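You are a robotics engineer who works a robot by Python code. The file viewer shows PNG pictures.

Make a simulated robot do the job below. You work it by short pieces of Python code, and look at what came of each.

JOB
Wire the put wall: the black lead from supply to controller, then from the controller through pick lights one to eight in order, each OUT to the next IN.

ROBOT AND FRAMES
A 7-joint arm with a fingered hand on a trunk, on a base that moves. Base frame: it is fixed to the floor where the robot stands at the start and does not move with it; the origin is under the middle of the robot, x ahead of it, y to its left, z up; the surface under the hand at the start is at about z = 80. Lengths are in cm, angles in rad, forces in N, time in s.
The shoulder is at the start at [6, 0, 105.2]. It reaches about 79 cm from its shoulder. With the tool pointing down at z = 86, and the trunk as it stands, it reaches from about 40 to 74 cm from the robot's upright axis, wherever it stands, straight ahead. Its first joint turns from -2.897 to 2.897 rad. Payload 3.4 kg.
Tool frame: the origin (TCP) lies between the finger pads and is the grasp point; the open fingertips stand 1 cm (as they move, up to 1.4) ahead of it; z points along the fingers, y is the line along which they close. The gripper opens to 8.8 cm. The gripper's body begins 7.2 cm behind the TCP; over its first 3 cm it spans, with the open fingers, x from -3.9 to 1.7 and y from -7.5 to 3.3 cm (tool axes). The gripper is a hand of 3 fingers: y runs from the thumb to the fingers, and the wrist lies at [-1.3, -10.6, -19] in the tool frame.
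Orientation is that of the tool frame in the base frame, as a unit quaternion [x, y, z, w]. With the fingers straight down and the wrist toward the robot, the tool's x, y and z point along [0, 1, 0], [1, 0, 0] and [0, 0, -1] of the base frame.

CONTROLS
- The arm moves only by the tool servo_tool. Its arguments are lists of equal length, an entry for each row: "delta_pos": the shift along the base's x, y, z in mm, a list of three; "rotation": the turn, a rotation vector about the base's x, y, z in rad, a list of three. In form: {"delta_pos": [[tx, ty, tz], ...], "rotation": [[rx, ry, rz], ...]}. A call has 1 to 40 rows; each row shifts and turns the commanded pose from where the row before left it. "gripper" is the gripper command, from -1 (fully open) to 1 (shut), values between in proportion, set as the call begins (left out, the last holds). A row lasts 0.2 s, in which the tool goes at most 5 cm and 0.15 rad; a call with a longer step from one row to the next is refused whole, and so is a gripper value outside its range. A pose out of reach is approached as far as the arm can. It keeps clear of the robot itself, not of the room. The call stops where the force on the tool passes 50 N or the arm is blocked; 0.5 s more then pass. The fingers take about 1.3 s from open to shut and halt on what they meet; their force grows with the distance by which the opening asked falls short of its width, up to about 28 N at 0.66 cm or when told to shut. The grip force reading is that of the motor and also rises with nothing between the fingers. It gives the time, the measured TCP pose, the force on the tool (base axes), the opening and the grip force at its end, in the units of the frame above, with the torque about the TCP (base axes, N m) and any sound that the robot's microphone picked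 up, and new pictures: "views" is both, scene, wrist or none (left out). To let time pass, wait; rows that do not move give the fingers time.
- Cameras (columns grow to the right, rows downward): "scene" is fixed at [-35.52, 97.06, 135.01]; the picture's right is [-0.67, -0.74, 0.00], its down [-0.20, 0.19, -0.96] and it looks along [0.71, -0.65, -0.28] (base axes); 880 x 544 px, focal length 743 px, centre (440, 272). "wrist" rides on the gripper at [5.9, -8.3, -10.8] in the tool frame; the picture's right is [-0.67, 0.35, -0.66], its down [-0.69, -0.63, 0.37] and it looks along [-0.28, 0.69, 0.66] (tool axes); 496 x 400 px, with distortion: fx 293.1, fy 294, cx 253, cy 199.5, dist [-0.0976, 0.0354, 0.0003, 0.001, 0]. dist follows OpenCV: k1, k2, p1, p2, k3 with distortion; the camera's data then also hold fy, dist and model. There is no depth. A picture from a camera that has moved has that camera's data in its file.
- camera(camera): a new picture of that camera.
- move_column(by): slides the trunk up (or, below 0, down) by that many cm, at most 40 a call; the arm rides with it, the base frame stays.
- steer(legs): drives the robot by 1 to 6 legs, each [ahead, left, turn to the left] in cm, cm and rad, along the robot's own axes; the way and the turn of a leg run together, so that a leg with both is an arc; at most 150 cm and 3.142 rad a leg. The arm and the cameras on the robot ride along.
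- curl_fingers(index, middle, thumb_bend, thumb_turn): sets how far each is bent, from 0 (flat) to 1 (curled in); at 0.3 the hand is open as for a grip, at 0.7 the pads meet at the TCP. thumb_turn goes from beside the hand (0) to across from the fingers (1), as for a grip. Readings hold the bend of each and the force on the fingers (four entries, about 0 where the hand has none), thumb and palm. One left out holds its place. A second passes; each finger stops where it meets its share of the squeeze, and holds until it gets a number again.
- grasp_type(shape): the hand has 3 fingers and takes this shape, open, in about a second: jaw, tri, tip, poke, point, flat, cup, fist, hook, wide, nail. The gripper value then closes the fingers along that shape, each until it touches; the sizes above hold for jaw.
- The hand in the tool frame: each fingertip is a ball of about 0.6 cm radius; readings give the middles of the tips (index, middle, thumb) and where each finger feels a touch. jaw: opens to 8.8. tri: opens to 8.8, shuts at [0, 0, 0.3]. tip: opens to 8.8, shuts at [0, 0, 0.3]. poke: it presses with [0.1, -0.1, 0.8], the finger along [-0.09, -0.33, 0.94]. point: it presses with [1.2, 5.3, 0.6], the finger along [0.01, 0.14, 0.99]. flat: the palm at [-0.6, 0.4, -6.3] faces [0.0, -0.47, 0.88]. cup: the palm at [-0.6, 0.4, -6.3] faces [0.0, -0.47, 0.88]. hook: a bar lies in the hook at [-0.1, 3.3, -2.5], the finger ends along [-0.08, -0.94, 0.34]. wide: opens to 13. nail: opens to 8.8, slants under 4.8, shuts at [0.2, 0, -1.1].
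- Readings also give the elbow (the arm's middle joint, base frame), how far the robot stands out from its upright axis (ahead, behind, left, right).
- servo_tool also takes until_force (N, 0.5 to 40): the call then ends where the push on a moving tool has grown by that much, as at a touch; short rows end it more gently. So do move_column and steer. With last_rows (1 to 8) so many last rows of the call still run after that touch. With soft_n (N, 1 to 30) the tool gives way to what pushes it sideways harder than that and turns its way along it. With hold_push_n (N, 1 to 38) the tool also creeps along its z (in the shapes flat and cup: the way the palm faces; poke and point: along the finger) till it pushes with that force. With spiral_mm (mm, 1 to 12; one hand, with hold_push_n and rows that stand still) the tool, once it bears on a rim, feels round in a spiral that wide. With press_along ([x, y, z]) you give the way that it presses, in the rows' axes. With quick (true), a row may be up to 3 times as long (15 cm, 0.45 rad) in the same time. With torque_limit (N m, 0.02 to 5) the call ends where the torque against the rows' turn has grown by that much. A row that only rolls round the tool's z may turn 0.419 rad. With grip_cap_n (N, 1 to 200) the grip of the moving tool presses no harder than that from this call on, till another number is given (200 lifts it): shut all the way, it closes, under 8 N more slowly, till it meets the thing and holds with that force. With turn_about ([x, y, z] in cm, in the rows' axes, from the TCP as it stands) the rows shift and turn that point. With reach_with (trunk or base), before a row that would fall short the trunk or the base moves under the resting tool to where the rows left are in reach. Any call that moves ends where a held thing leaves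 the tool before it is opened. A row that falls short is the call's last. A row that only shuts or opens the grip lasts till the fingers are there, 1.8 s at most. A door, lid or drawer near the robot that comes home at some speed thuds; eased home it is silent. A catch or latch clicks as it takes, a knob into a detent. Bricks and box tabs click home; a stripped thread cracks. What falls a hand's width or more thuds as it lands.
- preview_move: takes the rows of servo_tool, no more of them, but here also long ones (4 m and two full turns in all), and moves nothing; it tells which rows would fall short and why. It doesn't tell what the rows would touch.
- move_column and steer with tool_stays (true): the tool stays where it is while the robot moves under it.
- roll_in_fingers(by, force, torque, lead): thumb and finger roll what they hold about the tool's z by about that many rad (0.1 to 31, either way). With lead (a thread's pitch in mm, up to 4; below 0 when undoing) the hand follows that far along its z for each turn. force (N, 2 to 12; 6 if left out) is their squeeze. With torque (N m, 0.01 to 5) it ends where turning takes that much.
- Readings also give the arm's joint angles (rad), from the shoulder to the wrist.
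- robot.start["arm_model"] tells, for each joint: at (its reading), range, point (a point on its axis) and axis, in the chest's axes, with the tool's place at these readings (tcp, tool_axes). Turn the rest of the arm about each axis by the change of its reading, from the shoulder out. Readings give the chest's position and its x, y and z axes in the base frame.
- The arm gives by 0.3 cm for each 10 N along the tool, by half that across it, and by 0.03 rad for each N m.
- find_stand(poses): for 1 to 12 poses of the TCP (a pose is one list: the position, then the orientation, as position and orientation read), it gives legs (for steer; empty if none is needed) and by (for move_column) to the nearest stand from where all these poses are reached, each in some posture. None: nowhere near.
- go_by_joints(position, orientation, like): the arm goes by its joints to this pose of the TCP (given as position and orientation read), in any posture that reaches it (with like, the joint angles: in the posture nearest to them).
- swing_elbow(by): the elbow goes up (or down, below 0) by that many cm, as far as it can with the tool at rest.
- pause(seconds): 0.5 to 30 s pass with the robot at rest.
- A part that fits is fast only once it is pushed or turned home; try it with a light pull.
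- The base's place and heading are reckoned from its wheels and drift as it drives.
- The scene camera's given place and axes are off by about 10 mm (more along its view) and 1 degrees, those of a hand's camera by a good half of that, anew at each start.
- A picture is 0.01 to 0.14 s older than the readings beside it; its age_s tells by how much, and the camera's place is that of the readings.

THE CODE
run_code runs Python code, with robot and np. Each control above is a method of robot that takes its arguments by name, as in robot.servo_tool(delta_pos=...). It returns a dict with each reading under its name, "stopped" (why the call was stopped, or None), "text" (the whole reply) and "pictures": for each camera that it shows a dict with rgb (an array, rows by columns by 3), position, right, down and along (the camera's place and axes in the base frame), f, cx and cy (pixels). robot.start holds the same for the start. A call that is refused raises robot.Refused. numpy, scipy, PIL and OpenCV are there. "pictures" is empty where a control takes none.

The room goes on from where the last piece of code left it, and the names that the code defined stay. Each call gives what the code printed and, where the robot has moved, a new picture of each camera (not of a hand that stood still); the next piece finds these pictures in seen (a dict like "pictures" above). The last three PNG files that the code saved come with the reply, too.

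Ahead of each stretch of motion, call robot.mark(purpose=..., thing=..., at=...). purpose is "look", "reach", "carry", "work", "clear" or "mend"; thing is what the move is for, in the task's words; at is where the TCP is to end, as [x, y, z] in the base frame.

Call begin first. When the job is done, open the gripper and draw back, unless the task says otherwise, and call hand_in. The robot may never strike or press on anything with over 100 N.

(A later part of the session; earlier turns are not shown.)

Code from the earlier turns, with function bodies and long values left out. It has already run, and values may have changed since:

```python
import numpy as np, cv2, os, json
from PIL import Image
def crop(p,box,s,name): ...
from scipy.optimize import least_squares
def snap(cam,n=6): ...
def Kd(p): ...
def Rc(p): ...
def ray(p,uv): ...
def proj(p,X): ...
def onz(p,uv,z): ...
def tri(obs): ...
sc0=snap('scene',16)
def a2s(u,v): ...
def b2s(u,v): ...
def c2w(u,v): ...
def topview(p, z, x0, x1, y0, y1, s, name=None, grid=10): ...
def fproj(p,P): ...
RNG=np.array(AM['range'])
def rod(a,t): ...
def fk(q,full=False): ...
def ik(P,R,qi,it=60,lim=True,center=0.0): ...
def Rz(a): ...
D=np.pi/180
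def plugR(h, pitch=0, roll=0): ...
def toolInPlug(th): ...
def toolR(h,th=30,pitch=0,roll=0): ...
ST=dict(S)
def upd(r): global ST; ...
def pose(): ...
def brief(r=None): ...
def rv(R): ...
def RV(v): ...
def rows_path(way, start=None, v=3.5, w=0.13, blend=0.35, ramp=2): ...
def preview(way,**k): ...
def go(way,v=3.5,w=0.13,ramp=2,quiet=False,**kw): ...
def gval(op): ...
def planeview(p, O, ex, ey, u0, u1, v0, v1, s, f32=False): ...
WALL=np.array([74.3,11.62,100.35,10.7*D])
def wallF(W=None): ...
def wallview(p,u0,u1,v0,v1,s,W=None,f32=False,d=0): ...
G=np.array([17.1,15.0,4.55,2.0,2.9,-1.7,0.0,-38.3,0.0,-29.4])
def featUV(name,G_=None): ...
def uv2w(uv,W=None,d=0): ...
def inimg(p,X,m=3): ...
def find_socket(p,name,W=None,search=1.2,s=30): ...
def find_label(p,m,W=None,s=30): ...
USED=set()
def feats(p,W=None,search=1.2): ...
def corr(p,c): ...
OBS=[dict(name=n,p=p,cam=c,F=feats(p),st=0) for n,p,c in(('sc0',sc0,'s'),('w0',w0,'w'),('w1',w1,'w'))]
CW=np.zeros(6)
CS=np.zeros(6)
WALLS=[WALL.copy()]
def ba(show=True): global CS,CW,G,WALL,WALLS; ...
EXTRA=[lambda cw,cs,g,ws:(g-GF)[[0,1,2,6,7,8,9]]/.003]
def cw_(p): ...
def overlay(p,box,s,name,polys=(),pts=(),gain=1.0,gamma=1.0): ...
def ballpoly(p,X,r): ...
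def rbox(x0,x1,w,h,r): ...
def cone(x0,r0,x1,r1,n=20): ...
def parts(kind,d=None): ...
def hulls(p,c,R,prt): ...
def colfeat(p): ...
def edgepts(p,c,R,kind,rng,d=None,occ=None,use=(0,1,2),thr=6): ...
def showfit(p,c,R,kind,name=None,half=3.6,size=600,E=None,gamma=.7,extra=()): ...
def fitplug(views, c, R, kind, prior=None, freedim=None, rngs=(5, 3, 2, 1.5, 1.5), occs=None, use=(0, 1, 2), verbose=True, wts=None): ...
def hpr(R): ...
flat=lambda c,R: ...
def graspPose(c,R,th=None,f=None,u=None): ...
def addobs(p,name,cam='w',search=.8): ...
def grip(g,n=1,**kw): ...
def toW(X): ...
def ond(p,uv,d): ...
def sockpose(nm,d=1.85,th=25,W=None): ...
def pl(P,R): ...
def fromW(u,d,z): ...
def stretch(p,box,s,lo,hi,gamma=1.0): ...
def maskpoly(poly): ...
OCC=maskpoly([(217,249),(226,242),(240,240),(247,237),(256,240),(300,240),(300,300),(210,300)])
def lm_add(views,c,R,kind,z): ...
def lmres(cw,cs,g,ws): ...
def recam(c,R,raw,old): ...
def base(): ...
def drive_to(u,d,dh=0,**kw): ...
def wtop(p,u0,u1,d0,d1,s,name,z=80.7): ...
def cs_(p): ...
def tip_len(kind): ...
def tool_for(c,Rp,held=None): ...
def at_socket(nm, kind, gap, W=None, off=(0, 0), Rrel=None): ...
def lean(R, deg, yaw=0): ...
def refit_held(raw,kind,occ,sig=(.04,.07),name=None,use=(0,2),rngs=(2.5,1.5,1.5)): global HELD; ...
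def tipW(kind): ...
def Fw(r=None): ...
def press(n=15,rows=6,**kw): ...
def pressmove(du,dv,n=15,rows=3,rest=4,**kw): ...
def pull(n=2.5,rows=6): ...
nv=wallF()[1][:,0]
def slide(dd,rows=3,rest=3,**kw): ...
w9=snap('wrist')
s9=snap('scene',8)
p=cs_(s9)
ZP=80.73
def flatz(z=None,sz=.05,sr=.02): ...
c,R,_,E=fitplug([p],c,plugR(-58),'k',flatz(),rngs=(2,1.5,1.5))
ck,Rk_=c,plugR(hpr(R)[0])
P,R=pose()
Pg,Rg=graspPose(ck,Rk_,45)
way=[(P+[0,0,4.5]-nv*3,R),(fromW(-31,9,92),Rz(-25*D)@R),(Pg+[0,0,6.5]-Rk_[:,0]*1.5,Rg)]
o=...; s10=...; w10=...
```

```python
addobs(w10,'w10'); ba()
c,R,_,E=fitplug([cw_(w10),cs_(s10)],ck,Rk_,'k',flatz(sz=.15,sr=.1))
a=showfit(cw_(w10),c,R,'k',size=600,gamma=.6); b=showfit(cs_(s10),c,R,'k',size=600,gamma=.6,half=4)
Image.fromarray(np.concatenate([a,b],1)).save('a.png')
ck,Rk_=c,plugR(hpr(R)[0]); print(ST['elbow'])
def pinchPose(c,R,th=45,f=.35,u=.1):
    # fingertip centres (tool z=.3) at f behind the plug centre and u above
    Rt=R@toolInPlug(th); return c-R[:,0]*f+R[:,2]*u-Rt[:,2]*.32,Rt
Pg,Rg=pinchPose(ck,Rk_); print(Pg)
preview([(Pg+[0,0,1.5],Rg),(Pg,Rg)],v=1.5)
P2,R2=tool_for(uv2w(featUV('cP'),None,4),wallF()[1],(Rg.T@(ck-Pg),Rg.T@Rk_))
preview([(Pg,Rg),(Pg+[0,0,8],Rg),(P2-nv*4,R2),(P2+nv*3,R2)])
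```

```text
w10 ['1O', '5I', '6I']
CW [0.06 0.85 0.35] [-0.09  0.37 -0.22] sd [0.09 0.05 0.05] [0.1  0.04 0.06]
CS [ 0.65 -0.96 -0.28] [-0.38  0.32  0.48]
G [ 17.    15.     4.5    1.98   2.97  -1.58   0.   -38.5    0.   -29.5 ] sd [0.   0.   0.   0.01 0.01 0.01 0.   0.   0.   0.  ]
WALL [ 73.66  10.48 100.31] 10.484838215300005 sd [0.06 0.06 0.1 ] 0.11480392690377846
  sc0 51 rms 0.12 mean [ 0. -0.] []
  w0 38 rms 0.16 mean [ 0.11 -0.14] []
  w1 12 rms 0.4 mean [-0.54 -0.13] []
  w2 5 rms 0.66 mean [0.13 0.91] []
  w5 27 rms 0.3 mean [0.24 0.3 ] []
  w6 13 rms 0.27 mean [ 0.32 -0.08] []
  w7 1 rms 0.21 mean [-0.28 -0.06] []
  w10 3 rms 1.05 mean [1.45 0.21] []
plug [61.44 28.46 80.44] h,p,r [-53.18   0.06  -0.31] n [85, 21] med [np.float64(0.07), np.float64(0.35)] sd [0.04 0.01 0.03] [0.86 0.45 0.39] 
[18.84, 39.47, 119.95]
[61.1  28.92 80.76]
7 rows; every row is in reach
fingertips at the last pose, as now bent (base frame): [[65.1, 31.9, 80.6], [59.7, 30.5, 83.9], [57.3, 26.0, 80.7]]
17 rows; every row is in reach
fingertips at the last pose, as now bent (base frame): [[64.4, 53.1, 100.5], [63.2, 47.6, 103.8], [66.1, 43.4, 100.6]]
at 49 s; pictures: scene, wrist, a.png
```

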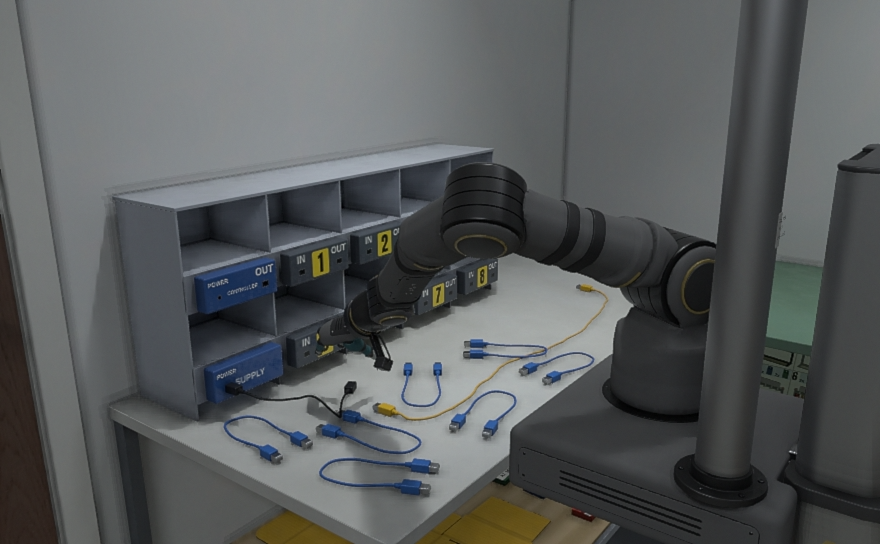

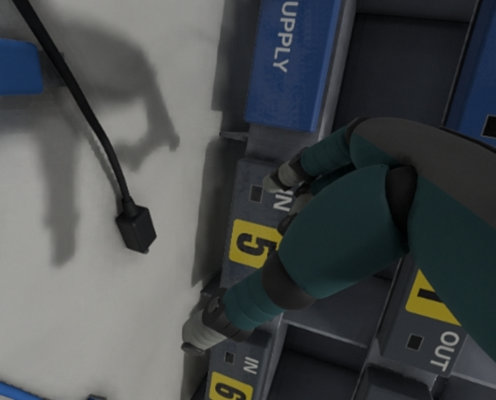

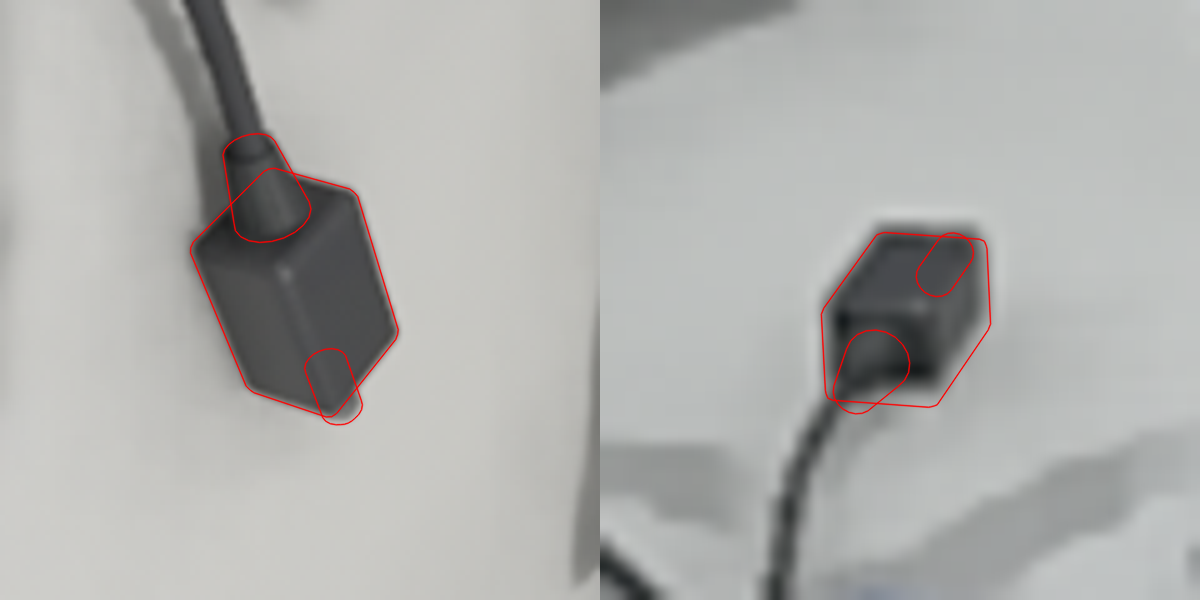

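```python
SGP,SGR=.07,.002
def viewJ(q,X):
    u0=fproj(q,X).ravel(); J=[]
    for i in range(6):
        d=np.zeros(6); d[i]=1e-4; J.append((fproj(corr(q,d),X).ravel()-u0)/1e-4*(SGP if i<3 else SGR))
    return np.array(J).T
def ba(show=True,last=3):
    global CW,CS,G,WALLS,WALL
    ns=len(WALLS); act=[o for o in OBS if o['F']]
    for o in act:
        o['UV']=np.array([featUV(n) for n in o['F']]); o['px']=np.array(list(o['F'].values())); n=o['px'].size
        if o['cam']=='w':
            J=viewJ(cw_(o['p']),np.array([uv2w(a,WALLS[o['st']]) for a in o['UV']]))
            o['Wh']=np.linalg.inv(np.linalg.cholesky(.2**2*np.eye(n)+J@J.T))
        else: o['Wh']=np.eye(n)/.3
    def un(x): return x[:6],x[6:12],[x[12+4*i:16+4*i] for i in range(ns)]
    prev=[w.copy() for w in WALLS]
    def res(x,det=False):
        cw,cs,ws=un(x); r=[cw[:3]/.5,cw[3:]/.01,cs[:3]/1,cs[3:]/.017]+[[(w[2]-ws[0][2])/.03] for w in ws[1:]]+[(ws[i]-prev[i])/[3,3,3,.05] for i in range(ns)]; dd=[]
        for o in act:
            q=corr(o['p'],cw if o['cam']=='w' else cs); O,R=wallF(ws[o['st']])
            X=O-o['UV'][:,:1]*R[:,1]+o['UV'][:,1:]*R[:,2]
            e=fproj(q,X)-o['px']; dd.append(e); r.append(o['Wh']@e.ravel())
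        for f in EXTRA: r.append(f(cw,cs,G,ws))
        return dd if det else np.concatenate(r)
    x=np.r_[CW,CS,np.concatenate(WALLS)]
    so=least_squares(res,x,loss='soft_l1',f_scale=1.5,x_scale='jac',max_nfev=15); CW,CS,WALLS=un(so.x.copy()); WALL=WALLS[-1]
    if show:
        print('CW',CW[:3],CW[3:]/D,'WALL',WALL[:3],round(WALL[3]/D,2))
        for o,e in list(zip(act,res(so.x,True)))[-last:]:
            print(' ',o['name'],len(e),'mean',e.mean(0),'chi',np.sqrt(((o['Wh']@e.ravel())**2).mean()).round(2))
EXTRA=[lambda cw,cs,g,ws:lmres(cw,cs,g,ws)*.05/.15]
ba(last=9); print(lmres(CW,0,0,0)*.05+80.73)
c,R,_,E=fitplug([cw_(w10),cs_(s10)],ck,Rk_,'k',flatz(z=80.68,sz=.07,sr=.1))
ck,Rk_=c,plugR(hpr(R)[0]); ck[2]=80.7
Pg,Rg=pinchPose(ck,Rk_)
go([(Pg+[0,0,2.2],Rg)],v=1.5,gripper=gval(3.6))
w11=snap('wrist'); addobs(w11,'w11'); ba()
c,R,_,E=fitplug([cw_(w11),cw_(w10)],ck,Rk_,'k',flatz(sz=.3,sr=.1))
c,R,_,E=fitplug([cw_(w11)],c,R,'k',flatz(sz=.3,sr=.1))
showfit(cw_(w11),c,R,'k','a.png',size=600,gamma=.6);
```

```text
CW [0.05 0.8  0.38] [-0.12  0.41 -0.24] WALL [ 73.66  10.52 100.29] 10.62
  sc0 51 mean [ 0. -0.] chi 0.39
  w0 38 mean [-0.23 -0.45] chi 0.46
  w1 12 mean [-0.65 -0.4 ] chi 0.45
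  w2 5 mean [0.08 0.73] chi 0.56
  w5 27 mean [0.23 0.32] chi 0.55
  w6 13 mean [ 0.04 -0.19] chi 0.61
  w7 1 mean [-0.73 -0.63] chi 0.49
  w10 3 mean [1.24 0.34] chi 0.58
[80.6]
plug [61.38 28.52 80.49] h,p,r [-52.56   0.76  -0.11] n [85, 21] med [np.float64(0.11), np.float64(0.24)] sd [0.04 0.01 0.03] [0.85 0.45 0.38] 
t 50.6 pos [60.99, 29.07, 83.18] F [0.5, 0.1, -0.1] M [-0.01, 0.02, -0.03] open 3.64 grip 0.1 stopped None
   q [-1.068, 1.381, -1.054, 1.78, 2.728, 0.304, -2.473] tips [[0.08, 2.4, 0.3], [-0.78, -0.36, -3.96], [0.06, -2.45, 0.26]] ff [0.1, 0.0, 0.0, 0.0, 0.0, 0.0]
    {"joints allow a turn about the tool's z of": [2.094, -0.524]}
   err [-0.04  0.09 -0.05] [0.34 0.45 0.2 ]
w11 ['5O', '6I']
CW [0.01 0.83 0.46] [-0.15  0.42 -0.2 ] WALL [ 73.71  10.56 100.2 ] 10.55
  w7 1 mean [-0.86 -0.5 ] chi 0.51
  w10 3 mean [ 0.9 -1. ] chi 0.7
  w11 2 mean [1.62 5.18] chi 20.92
plug [61.29 28.48 80.6 ] h,p,r [-54.57  -1.77  -1.8 ] n [97, 92] med [np.float64(0.2), np.float64(0.33)] sd [0.02 0.01 0.01] [0.57 0.31 0.33] 
plug [61.53 28.34 80.52] h,p,r [-53.18  -0.06   0.29] n [92] med [np.float64(0.08)] sd [0.05 0.01 0.02] [0.57 0.31 0.45]
at 51 s; pictures: scene, wrist, a.png
```

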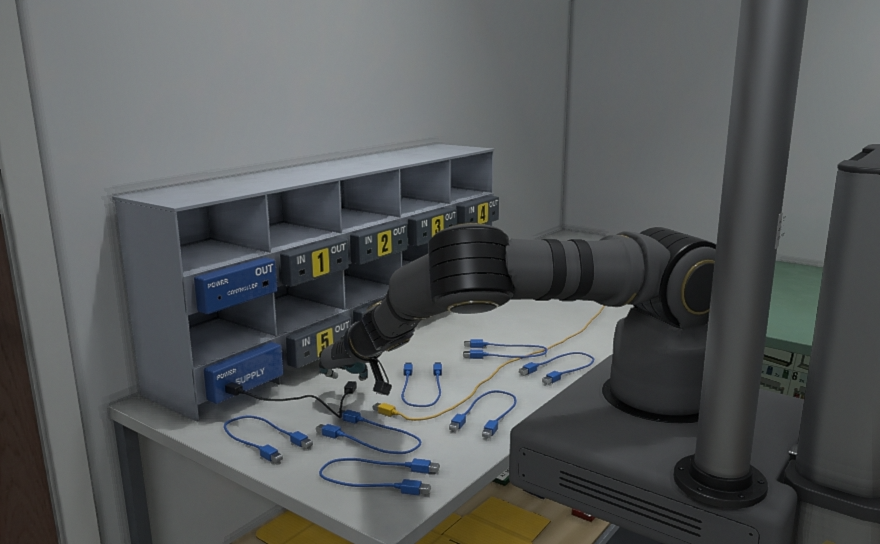

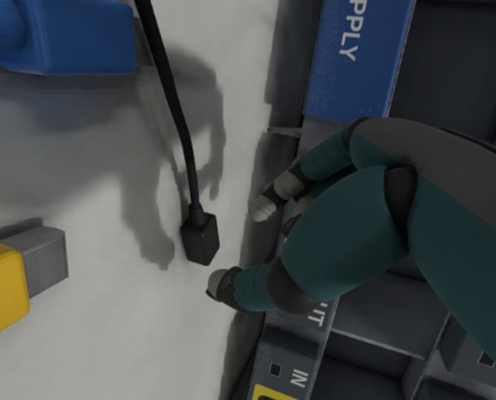

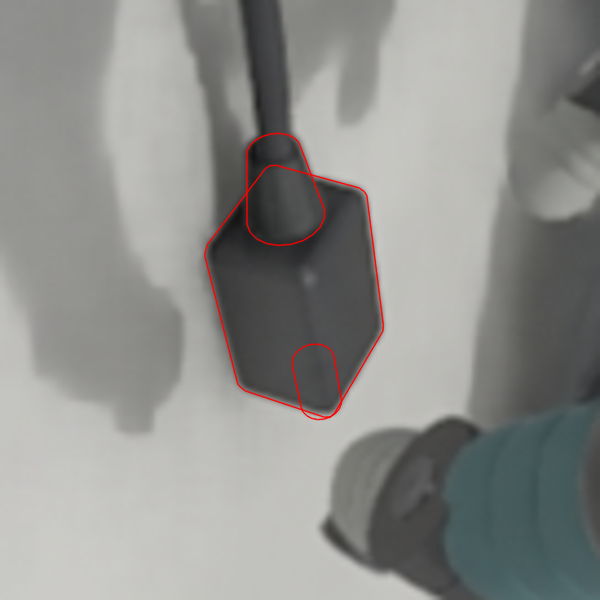

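```python
OBS[-1]['F'].pop('5O'); ba()
HAND=maskpoly([(496,105),(350,105),(290,135),(235,185),(200,265),(200,310),(260,325),(330,312),(410,268),(496,385)])
def addobs(p,name,cam='w',search=.6,mask=None):
    q=cw_(p); F=feats(q,search=search); m=HAND if mask is None else mask
    F={k:u for k,u in F.items() if not m[int(round(np.clip(u[1],0,399))),int(round(np.clip(u[0],0,495)))] and not any(k[0]==x[0] and False for x in USED)}
    o=dict(name=name,p=p,cam=cam,F=F,st=len(WALLS)-1)
    # drop outliers against a per-view pose correction
    while len(F)>1:
        X=np.array([uv2w(featUV(n)) for n in F]); e=(fproj(q,X)-np.array(list(F.values()))).ravel(); J=viewJ(q,X)*(1 if any(a['st']==o['st'] for a in OBS) else 8)
        Ci=np.linalg.inv(.2**2*np.eye(len(e))+J@J.T); z=np.abs(Ci@e)/np.sqrt(np.diag(Ci)); i=z.argmax()
        if z[i]<4.5: break
        print('drop',list(F)[i//2],z[i].round(1)); F.pop(list(F)[i//2])
    OBS.append(o); print(name,' '.join(F)); return o
c,R,_,E=fitplug([cw_(w11)],c,R,'k',flatz(z=80.62,sz=.05,sr=.1))
ck,Rk_=c,plugR(hpr(R)[0])
Pg,Rg=pinchPose(ck,Rk_,u=.12); print(Pg)
go([(Pg,Rg)],v=1.0,ramp=1,until_force=3)
```

```text
CW [0.05 0.79 0.38] [-0.12  0.41 -0.24] WALL [ 73.64  10.51 100.29] 10.61
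  w7 1 mean [-0.94 -0.56] chi 0.57
  w10 3 mean [1.11 0.62] chi 0.55
  w11 1 mean [ 0.69 -0.43] chi 0.55
plug [61.45 28.41 80.57] h,p,r [-53.01   0.02   0.18] n [93] med [np.float64(0.08)] sd [0.04 0.01 0.02] [0.56 0.3  0.44] 
[61.11 28.87 80.92]
t 52.4 pos [61.33, 29.0, 81.03] F [0.4, 0.2, 0.7] M [0.0, 0.01, 0.03] open 3.64 grip 0.1 stopped None
   q [-1.098, 1.513, -1.096, 1.74, 2.683, 0.307, -2.292] tips [[0.08, 2.4, 0.3], [-0.78, -0.36, -3.96], [0.06, -2.45, 0.26]] ff [0.0, 0.0, 0.0, 0.0, 0.0, 0.0]
    {"joints allow a turn about the tool's z of": [1.92, -1.92]}
   err [0.22 0.13 0.11] [-0.07 -0.12 -0.38]
at 52 s; pictures: scene, wrist
```

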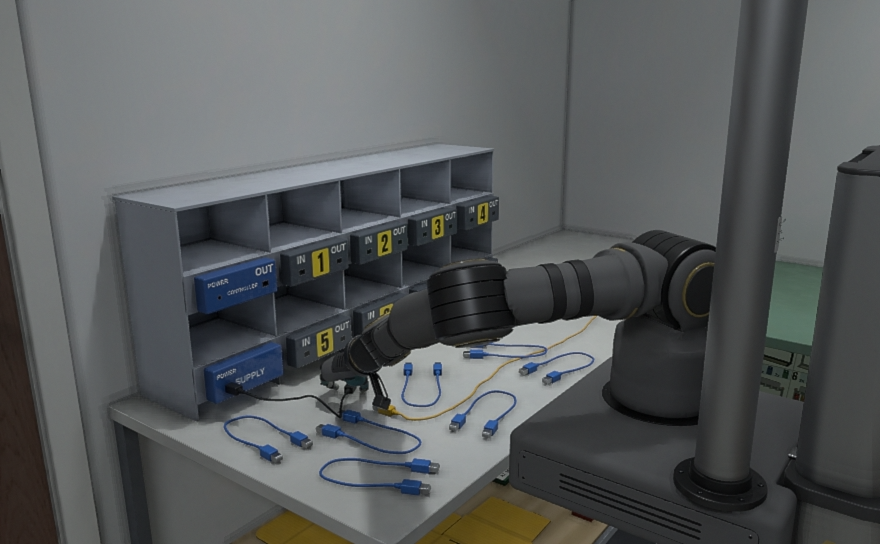

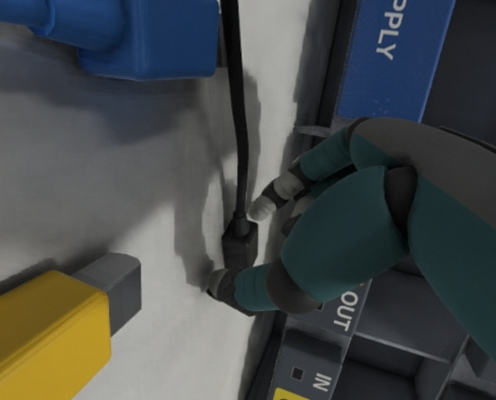

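```python
grip(1)
w12=snap('wrist'); P,R=pose()
OCC2=maskpoly([(217,251),(226,244),(240,241),(247,238),(256,240),(300,240),(300,300),(210,300)])
c,Q,_,E=fitplug([cw_(w12)],ck+Rk_[:,1]*.25,Rk_,'k',lambda c,Q:np.r_[Q[2,:2]/.05,(c[2]-ck[2])/.1,(c-ck)@Rk_[:,0]/.08],occs=[OCC2],use=(0,2))
print('moved',Rk_.T@(c-ck),hpr(Rk_.T@Q)); HELD=(R.T@(c-P),R.T@Q); print(HELD[0])
a=showfit(cw_(w12),c,Q,'k',size=750,gamma=.5,half=2.6,E=E[0]); b=cv2.resize(stretch(w12,(195,190,295,290),8,3,70),(750,750))
Image.fromarray(np.concatenate([a,b],1)).save('a.png')
```

```text
t 54.4 pos [61.32, 29.02, 81.04] F [0.1, 0.6, -0.7] M [-0.01, 0.03, 0.0] open 0.83 grip 28.1 stopped None
   q [-1.1, 1.513, -1.096, 1.74, 2.683, 0.307, -2.292] tips [[0.08, 0.94, 0.23], [-0.81, -0.39, -4.47], [-0.03, -1.16, 0.2]] ff [26.7, 0.0, 0.0, 0.0, 26.7, 0.0]
    {'mean force': [-0.03, 0.04, -0.08], 'touch': [[0.01, 0.7, 0.35], None, [0.03, -0.94, 0.19]], "joints allow a turn about the tool's z of": [1.92, -1.92]}
plug [61.58 28.6  80.6 ] h,p,r [-52.22   0.73  -0.73] n [43] med [np.float64(0.1)] sd [0.09 0.02 0.03] [0.87 1.03 2.13] 
moved [-0.08  0.22  0.03] [ 0.79  0.73 -0.73]
[-0.03 -0.04  0.66]
at 54 s; pictures: scene, wrist, a.png
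```

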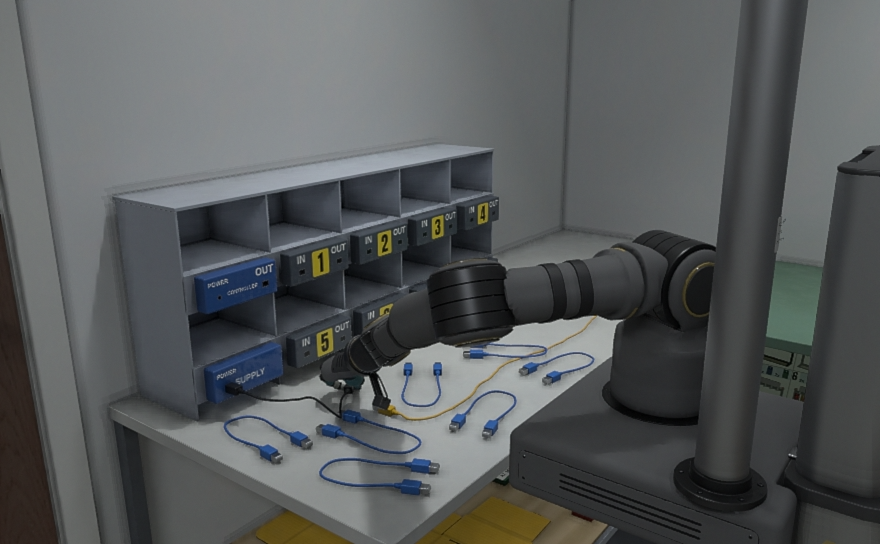

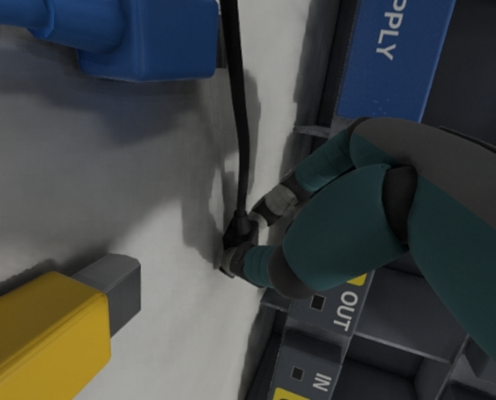

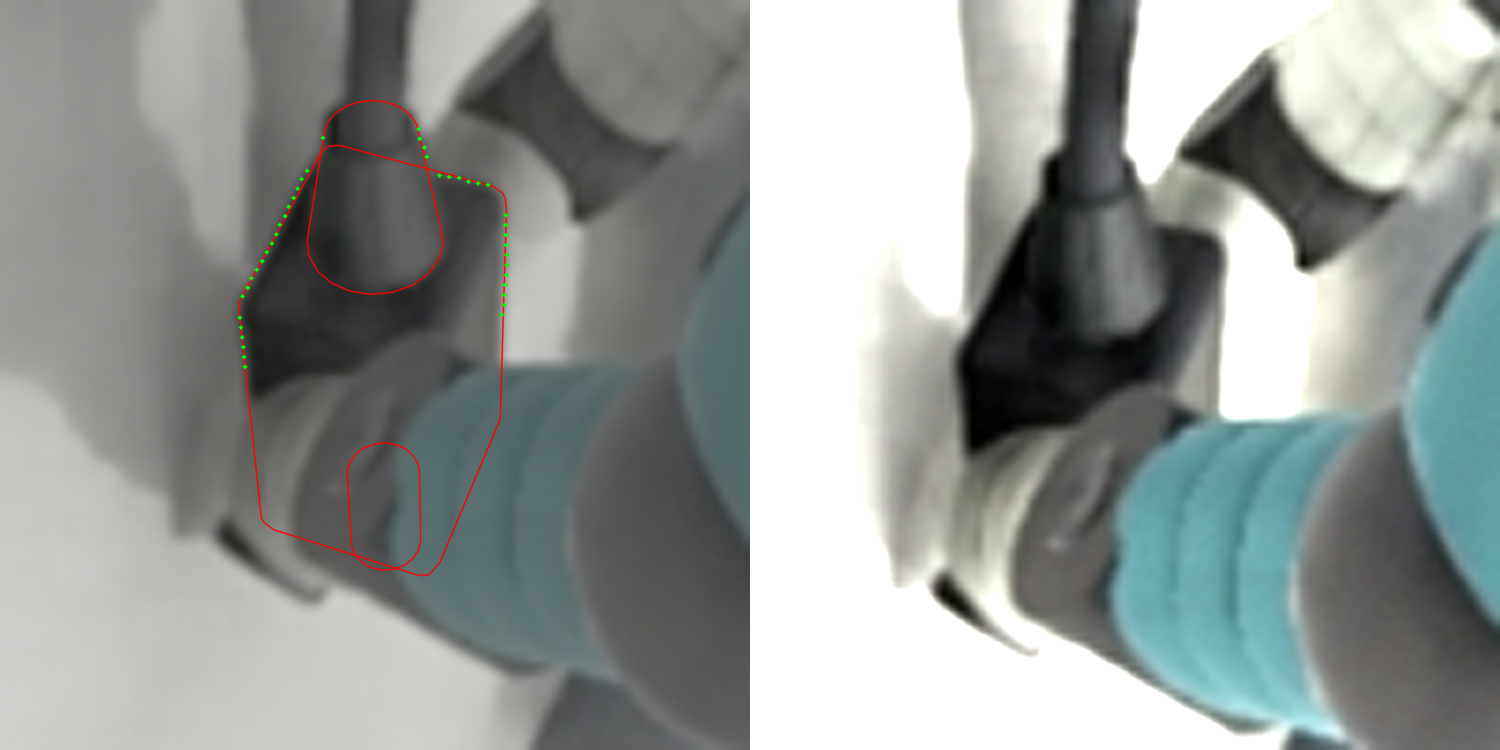

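```python
P,R=pose()
Pf,Rf=at_socket('cP','k',2.2)
robot.mark(purpose='carry',thing='black lead, second plug to the controller',at=Pf.tolist())
way=[(P+[0,0,6],R),(fromW(-29,9,95),Rz(35*D)@R),(Pf-nv*1.5,Rf),(Pf,Rf)]
o=preview(way)
if 'every row' in o['text']:
    go(way,v=3)
    w13=snap('wrist'); s13=snap('scene'); addobs(w13,'w13'); ba(last=1)
    c,Q,E=refit_held(w13,'k',OCC2)
    a=showfit(cw_(w13),c,Q,'k',size=700,gamma=.5,half=4,E=E); b=showfit(cs_(s13),c,Q,'k',size=700,gamma=.6,half=5)
    Image.fromarray(np.concatenate([a,b],1)).save('a.png')
```

```text
13 rows; every row is in reach
fingertips at the last pose, as now bent (base frame): [[61.5, 48.3, 100.4], [58.9, 46.6, 104.4], [61.8, 46.2, 100.5]]
t 57.5 pos [61.44, 47.46, 100.6] F [-0.3, -0.4, -0.2] M [-0.02, -0.06, 0.01] open 0.82 grip 28.1 stopped None
   q [-1.031, 1.169, -1.358, 1.541, 2.176, 1.18, -2.574] tips [[0.08, 0.94, 0.23], [-0.76, -0.21, -4.93], [-0.03, -1.16, 0.2]] ff [26.9, 0.0, 0.0, 0.0, 26.8, 0.0]
    {'touch': [[0.08, 0.69, 0.31], None, [0.02, -0.91, 0.14]], "joints allow a turn about the tool's z of": [0.873, -1.571]}
   err [-0.21 -0.01 -0.13] [-0.01 -0.2   0.23]
w13 
CW [0.05 0.79 0.38] [-0.12  0.41 -0.24] WALL [ 73.64  10.51 100.29] 10.61
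  w11 1 mean [ 0.69 -0.43] chi 0.55
held [-0.25  0.02  0.61] n 41 rel wall hpr [ 0.08 -1.96 -2.66] tip uvd [-38.59   0.15   2.3 ]
at 58 s; pictures: scene, wrist, a.png
```

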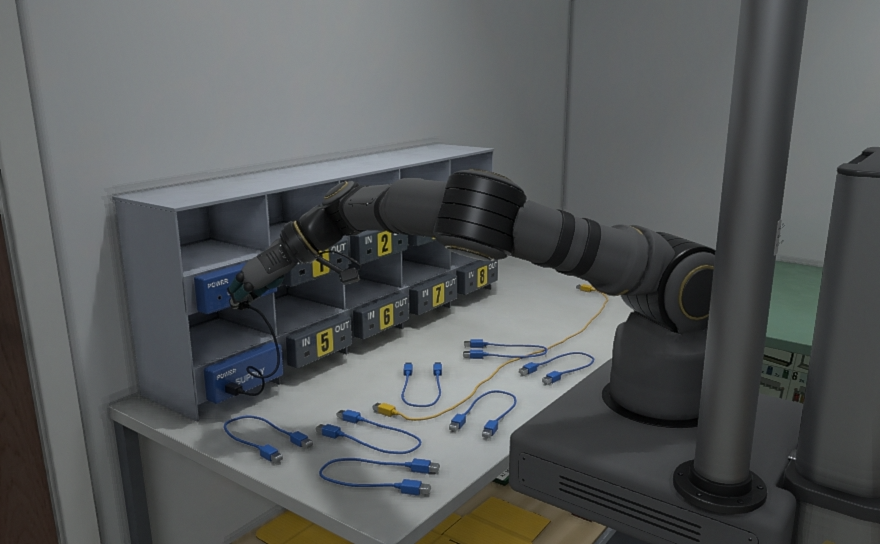

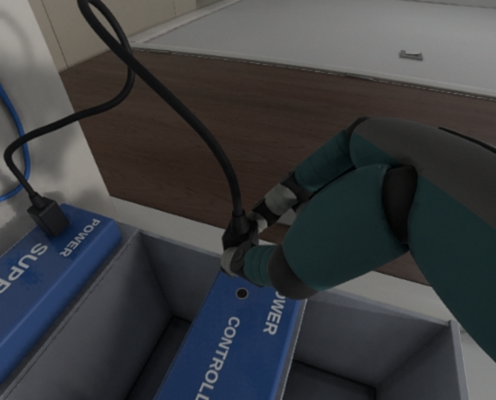

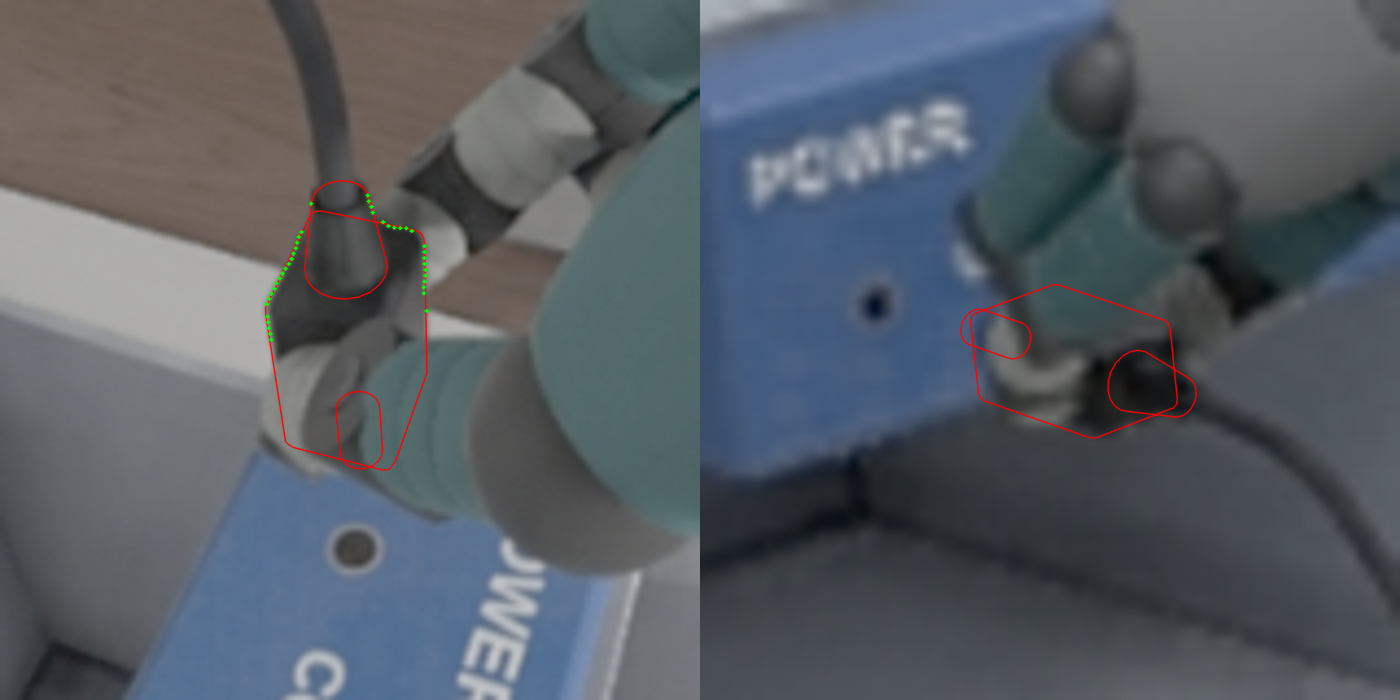

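```python
HANDC=maskpoly([(496,112),(350,112),(290,150),(245,205),(215,250),(218,275),(262,290),(300,305),(330,298),(405,258),(496,375)])
OBS.pop(); o13=addobs(w13,'w13',mask=HANDC); ba(last=1)
def localwall(o):
    # wall pose in the reported frame, as this picture sees it (translation only matters)
    q=cw_(o['p']); F=o['F']
    if not F: return WALL.copy()
    X=np.array([uv2w(featUV(n)) for n in F]); e=(np.array(list(F.values()))-fproj(q,X)).ravel(); J=viewJ(q,X)
    d=np.linalg.solve(J.T@J/.04+np.eye(6),J.T@e/.04)*np.r_[[SGP]*3,[SGR]*3]
    q2=corr(q,d); X0=pose()[0]; X1=q['position']+Rc(q)@Rc(q2).T@(X0-q2['position'])
    W=WALL.copy(); W[:3]+=X1-X0; print('local shift u,v,d',(np.array([-1,1,-1])*((X1-X0)@wallF()[1])[[1,2,0]])); return W
WL=localwall(o13)
O,Rw=wallF(); cs0=uv2w(featUV('sP'),WL,1.29)
c,Q,_,E=fitplug([cw_(w13)],cs0,Rw,'k',lambda c,Q:np.r_[((c-cs0)@Rw)[1:]/.07],use=(0,2)); print(toW(c),hpr(Rw.T@Q))
showfit(cw_(w13),c,Q,'k','a.png',size=600,gamma=.5,half=3,E=E[0])
print('tip',tipW('k'))
```

```text
w13 cP
CW [0.05 0.79 0.37] [-0.12  0.41 -0.24] WALL [ 73.64  10.51 100.3 ] 10.61
  w13 1 mean [-0.47  0.02] chi 0.25
local shift u,v,d [-0.01  0.02 -0.  ]
plug [65.44 48.18 85.29] h,p,r [12.46  0.24  2.38] n [72] med [np.float64(0.09)] sd [0.04 0.03 0.06] [1.08 1.97 0.78] 
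[-38.53   1.12  85.29] [1.85 0.24 2.38]
tip [-38.58   0.14   2.29]
at 58 s; pictures: a.png
```

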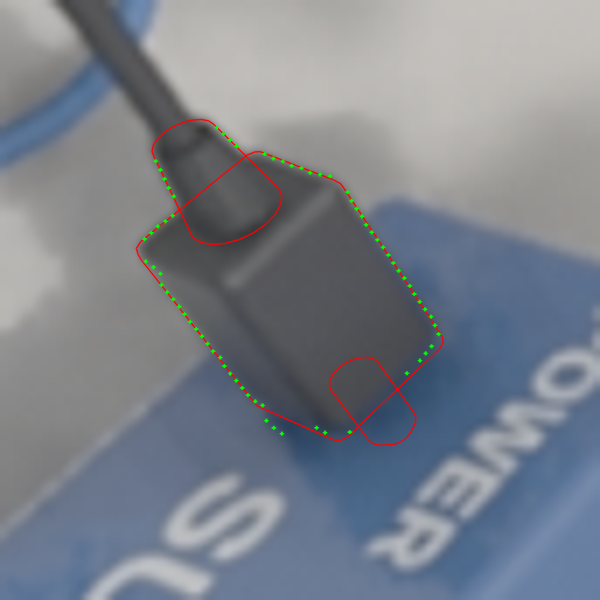

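```python
def mixheld(a,b,w=.5): return (a[0]*(1-w)+b[0]*w, RV(rv(b[1]@a[1].T)*w)@a[1])
Pq,Rq=np.array([61.32,29.02,81.04]),None
Hprev=(np.array([-.03,-.04,.66]),toolInPlug(45).T@plugR(.79-.0,.73,-.73))
HELD=mixheld(Hprev,HELD,.5); print('tip',tipW('k'))
robot.mark(purpose='work',thing='black plug into the controller',at=at_socket('cP','k',-1.1)[0].tolist())
go([at_socket('cP','k',.8,WL),at_socket('cP','k',-.8,WL)],v=.5,ramp=1,until_force=4)
print('tip',tipW('k'),'F(u,v,d)',Fw())
w14=snap('wrist'); H0=HELD; c,Q,E=refit_held(w14,'k',OCC2)
showfit(cw_(w14),c,Q,'k','a.png',size=600,gamma=.6);
```

```text
tip [-38.55   0.01   2.35]
t 60.0 pos [64.39, 48.17, 100.64] F [-3.2, 1.5, 0.0] M [0.03, -0.01, 0.04] open 0.79 grip 28.4 stopped stopped in row 8: the force on the tool changed by as much as was asked; the commanded pose now lies on the row's line, as far along as the tool got
   q [-0.901, 1.201, -1.314, 1.353, 2.159, 1.168, -2.494] tips [[0.08, 0.98, 0.34], [-0.76, -0.21, -4.93], [0.22, -1.22, 0.31]] ff [27.3, 0.1, 0.0, 0.0, 25.3, 0.1]
    {'touch': [[0.05, 0.71, 0.31], None, [0.25, -0.79, 0.21]], "joints allow a turn about the tool's z of": [0.873, -1.047], 'stopped in row 8': "the force on the tool changed by as much as was asked; the commanded pose now lies on the row's line, as far along as the tool got"}
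   err [-0.16  0.17 -0.03] [ 0.04 -0.14 -0.03]
tip [-38.71  -0.    -0.68] F(u,v,d) [-2.06  0.    2.87]
held [-0.14  0.03  0.61] n 49 rel wall hpr [-3.87  0.92  2.09] tip uvd [-38.59  -0.02  -0.66]
at 60 s; pictures: scene, wrist, a.png
```

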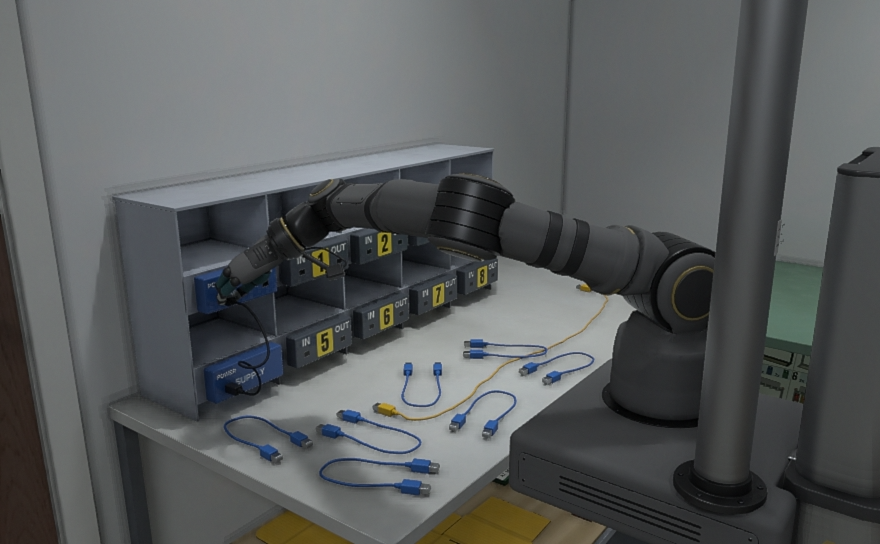

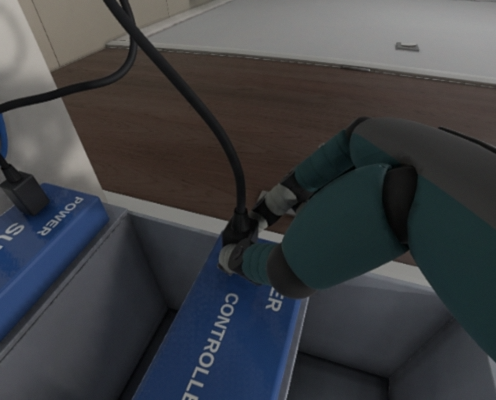

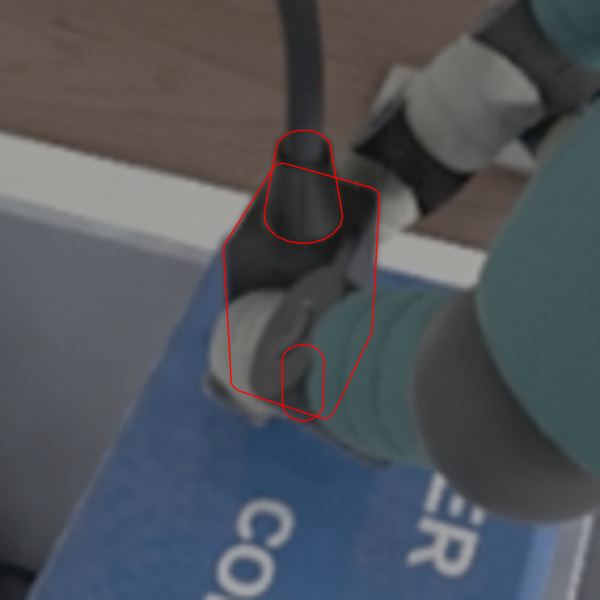

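```python
o=pressmove(.17,0,14,rows=2,rest=8)
print('tip',tipW('k'),'F(u,v,d)',Fw())
w14=snap('wrist'); c,Q,E=refit_held(w14,'k',OCC2)
```

```text
t 62.3 pos [64.85, 48.17, 100.8] F [-12.8, 0.7, -1.7] M [0.01, 0.07, 0.06] open 0.81 grip 28.4 stopped None
   q [-0.871, 1.208, -1.306, 1.311, 2.154, 1.168, -2.477] tips [[0.08, 0.98, 0.34], [-0.76, -0.21, -4.93], [0.33, -1.16, 0.23]] ff [29.3, 0.0, 0.1, 0.1, 26.4, 0.1]
    {'mean force': [-10.09, 1.98, -0.78], 'touch': [[0.18, 0.86, 0.35], None, [0.17, -0.79, 0.15]], "joints allow a turn about the tool's z of": [0.873, -0.873]}
tip [-38.52   0.12  -1.11] F(u,v,d) [-3.8  -0.78  9.55]
held [0.03 0.13 0.52] n 48 rel wall hpr [-5.34  2.64  3.06] tip uvd [-38.55   0.    -0.92]
at 62 s; pictures: scene, wrist
```

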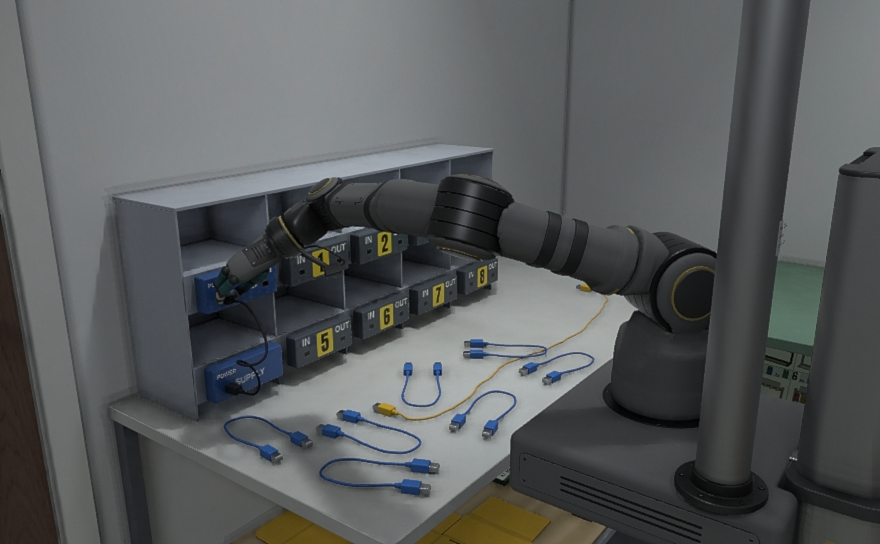

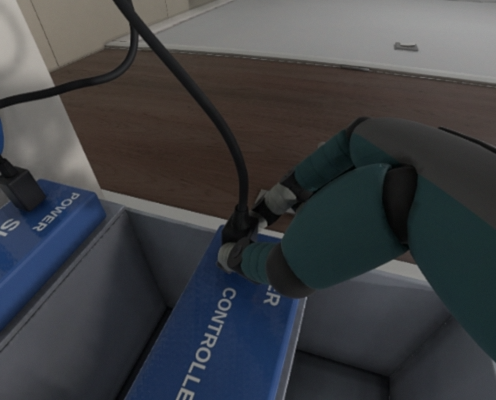

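```python
def pressmove(du,dv,n=15,rows=3,rest=4,yaw=0,pitch=0,**kw):
    Rw=wallF()[1]; d=(-Rw[:,1]*du+Rw[:,2]*dv)*10/rows; r=(Rw[:,2]*yaw+Rw[:,1]*pitch)*D/rows
    o=upd(robot.servo_tool(delta_pos=[d.tolist()]*rows+[[0,0,0]]*rest,rotation=[r.tolist()]*rows+[[0,0,0]]*rest,hold_push_n=n,press_along=Rw[:,0].tolist(),**kw)); brief(o); return o
o=pressmove(0.03,-.12,16,rows=2,rest=5,yaw=5)
print('tip',tipW('k'),'F(u,v,d)',Fw())
w14=snap('wrist'); c,Q,E=refit_held(w14,'k',OCC2)
showfit(cw_(w14),c,Q,'k','a.png',size=600,gamma=.6);
```

```text
t 63.8 pos [65.22, 48.04, 100.7] F [-13.7, -1.5, -1.3] M [0.02, 0.04, 0.02] open 0.79 grip 28.8 stopped None
   q [-0.787, 1.222, -1.279, 1.216, 2.142, 1.237, -2.501] tips [[0.08, 0.98, 0.34], [-0.76, -0.21, -4.93], [0.33, -1.16, 0.23]] ff [29.5, 0.0, 0.0, 0.0, 27.5, 0.1]
    {'mean force': [-11.49, -0.55, -0.9], 'touch': [[0.05, 0.87, 0.34], None, [0.24, -0.85, 0.21]], "joints allow a turn about the tool's z of": [1.047, -0.698], 'heard': 'snap'}
tip [-38.58  -0.11  -1.25] F(u,v,d) [-1.58 -0.9  11.39]
held [0.05 0.15 0.52] n 51 rel wall hpr [-0.23  0.13  2.43] tip uvd [-38.61  -0.01  -1.23]
at 64 s; pictures: scene, wrist, a.png
```

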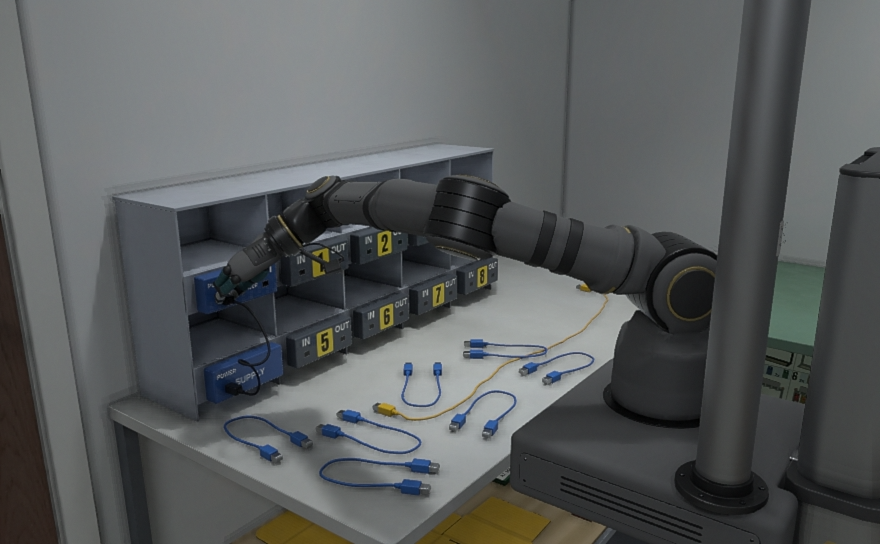

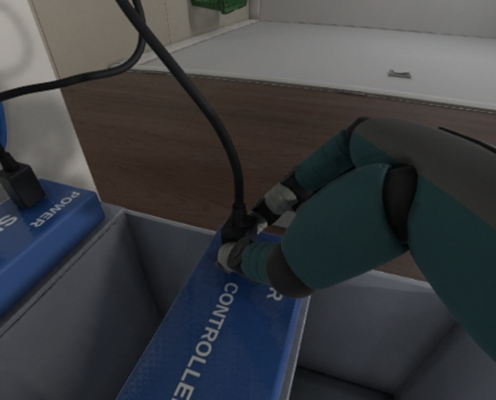

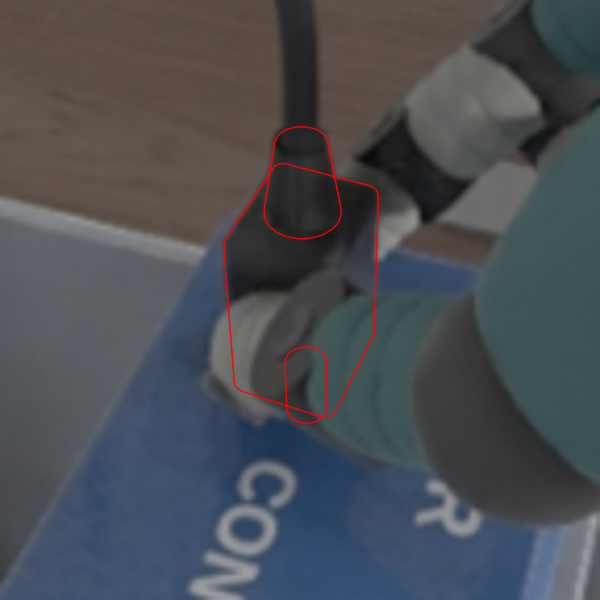

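```python
def tug(dd=.72,yaw=-4,rows=3,rest=3):
    Rw=wallF()[1]; d=(-Rw[:,0]*dd*10/rows).tolist(); r=[0,0,yaw*D/rows]
    o=upd(robot.servo_tool(delta_pos=[d]*rows+[[0,0,0]]*rest,rotation=[r]*rows+[[0,0,0]]*rest)); brief(o); print('F(u,v,d)',Fw()); return o
tug(.75); print('tip',tipW('k'))
USED.add('cP')
# all blue / yellow plugs in wall coordinates
sc=cs_(sc0); PL={}
init={'A1':(-37.6,15.3,170),'A2':(-43,14.5,170),'B1':(-33,17,-5),'B2':(-27.6,16,-5),'C1':(-32.7,34.6,-160),'C2':(-37.7,36.8,-160),'D1':(-8.2,11.6,-55),'D2':(-4.6,16,-55),'E1':(-18.4,36.2,105),'E2':(-19,31,105),'F1':(5,18,34),'F2':(9.6,15,34),'G1':(4.6,35.2,87),'G2':(5.6,29.8,87),'Y1':(-22.6,19,-8),'Y2':(55.5,17,-5)}
ims=[]
for k,(u,d,h) in init.items():
    c,R,_,E=fitplug([sc],fromW(u,d,80.62),wallF()[1]@plugR(h),'y' if k[0]=='Y' else 'b',flatz(z=80.62),verbose=False,rngs=(3,2,1.5,1.5))
    PL[k]=np.r_[toW(c)[:2],hpr(wallF()[1].T@R)[0]]; print(k,PL[k],len(E[0])); ims.append(showfit(sc,c,R,'b',size=180))
Image.fromarray(np.concatenate([np.concatenate(ims[:8],1),np.concatenate(ims[8:],1)],0)).save('a.png')
def plugW(u,d,h,z=80.62): return fromW(u,d,z),wallF()[1]@plugR(h)
def ik_all(P,R,u,d,zc,n=25,dh=0,seed=0):
    rs=np.random.RandomState(seed); C=fromW(u,d,zc); Rb=Rz(WALL[3]+dh*D); out=[]
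    for i in range(n):
        q,e=ik(Rb.T@(P-C),Rb.T@R,RNG[:,0]+rs.rand(7)*np.ptp(RNG,axis=1),center=.15,it=70)
        if e<.02:
            el=fk(q,True)[2][3]; m=np.min(np.minimum(q-RNG[:,0],RNG[:,1]-q))
            out.append((m,el[2]+zc,q))
    out.sort(key=lambda a:-a[0]); return out
for nm in('A1','A2'):
  for th in(22,28):
    for (u,d,zc) in((-46,67,110.2),(-46,67,103),(-38,67,103)):
        o=ik_all(*pinchPose(*plugW(*PL[nm]),th),u,d,zc,n=10); print(nm,th,u,zc,len(o),[ (round(a,2),round(b),c) for a,b,c in o[:1]])
```

```text
t 65.1 pos [64.87, 48.01, 100.54] F [-2.4, 1.7, -1.1] M [0.03, 0.01, -0.01] open 0.77 grip 28.3 stopped None
   q [-0.852, 1.203, -1.288, 1.302, 2.149, 1.18, -2.498] tips [[0.08, 0.98, 0.34], [-0.76, -0.21, -4.93], [-0.13, -1.21, 0.21]] ff [28.5, 0.0, 0.0, 0.0, 25.6, 0.0]
    {'mean force': [-2.23, 2.58, -1.03], 'touch': [[0.03, 0.9, 0.31], None, [-0.04, -0.78, 0.18]], "joints allow a turn about the tool's z of": [0.873, -0.873]}
F(u,v,d) [-2.95 -1.03  1.72]
tip [-38.47  -0.15  -0.89]
A1 [-37.61  15.07 175.39] 34
A2 [-42.98  14.55 175.44] 33
B1 [-33.02  17.19   7.86] 36
B2 [-27.68  16.35   8.72] 35
C1 [ -32.71   34.56 -155.09] 49
C2 [ -37.62   36.81 -155.62] 53
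D1 [ -8.19  12.07 -52.69] 20
D2 [ -4.95  16.34 -52.59] 22
E1 [-17.7   36.31 104.11] 26
E2 [-18.92  31.05 103.48] 27
F1 [ 5.09 17.99 38.86] 32
F2 [ 9.75 14.94 35.85] 32
G1 [ 4.55 34.99 80.37] 27
G2 [ 5.46 29.67 80.94] 25
Y1 [-22.61  19.37   2.45] 35
Y2 [55.34 16.79 -8.57] 14
A1 22 -46 110.2 4 [(np.float64(0.65), 113, array([-0.28,  1.34, -0.52,  0.92, -0.1 ,  1.36,  1.59]))]
A1 22 -46 103 5 [(np.float64(0.58), 111, array([-0.31,  1.16, -0.55,  1.02, -0.13,  1.43,  1.53]))]
A1 22 -38 103 4 [(np.float64(0.46), 110, array([-0.43,  1.2 , -0.53,  0.93, -0.08,  1.55,  1.64]))]
A1 28 -46 110.2 4 [(np.float64(0.45), 110, array([-0.19,  1.46, -0.46,  0.66, -0.15,  1.56,  1.53]))]
A1 28 -46 103 4 [(np.float64(0.42), 108, array([-0.24,  1.27, -0.51,  0.81, -0.15,  1.59,  1.47]))]
A1 28 -38 103 4 [(np.float64(0.29), 107, array([-0.35,  1.31, -0.48,  0.7 , -0.1 ,  1.72,  1.57]))]
A2 22 -46 110.2 4 [(np.float64(0.54), 112, array([-0.34,  1.38, -0.49,  0.81, -0.08,  1.47,  1.66]))]
A2 22 -46 103 5 [(np.float64(0.48), 110, array([-0.38,  1.2 , -0.53,  0.92, -0.1 ,  1.52,  1.6 ]))]
A2 22 -38 103 4 [(np.float64(0.32), 107, array([-0.46,  1.29, -0.49,  0.73, -0.06,  1.69,  1.71]))]
A2 28 -46 110.2 4 [(np.float64(0.31), 108, array([-0.23,  1.55, -0.43,  0.46, -0.13,  1.7 ,  1.6 ]))]
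A2 28 -46 103 4 [(np.float64(0.3), 106, array([-0.29,  1.32, -0.48,  0.68, -0.12,  1.7 ,  1.53]))]
A2 28 -38 103 0 []
at 65 s; pictures: scene, wrist, a.png
```

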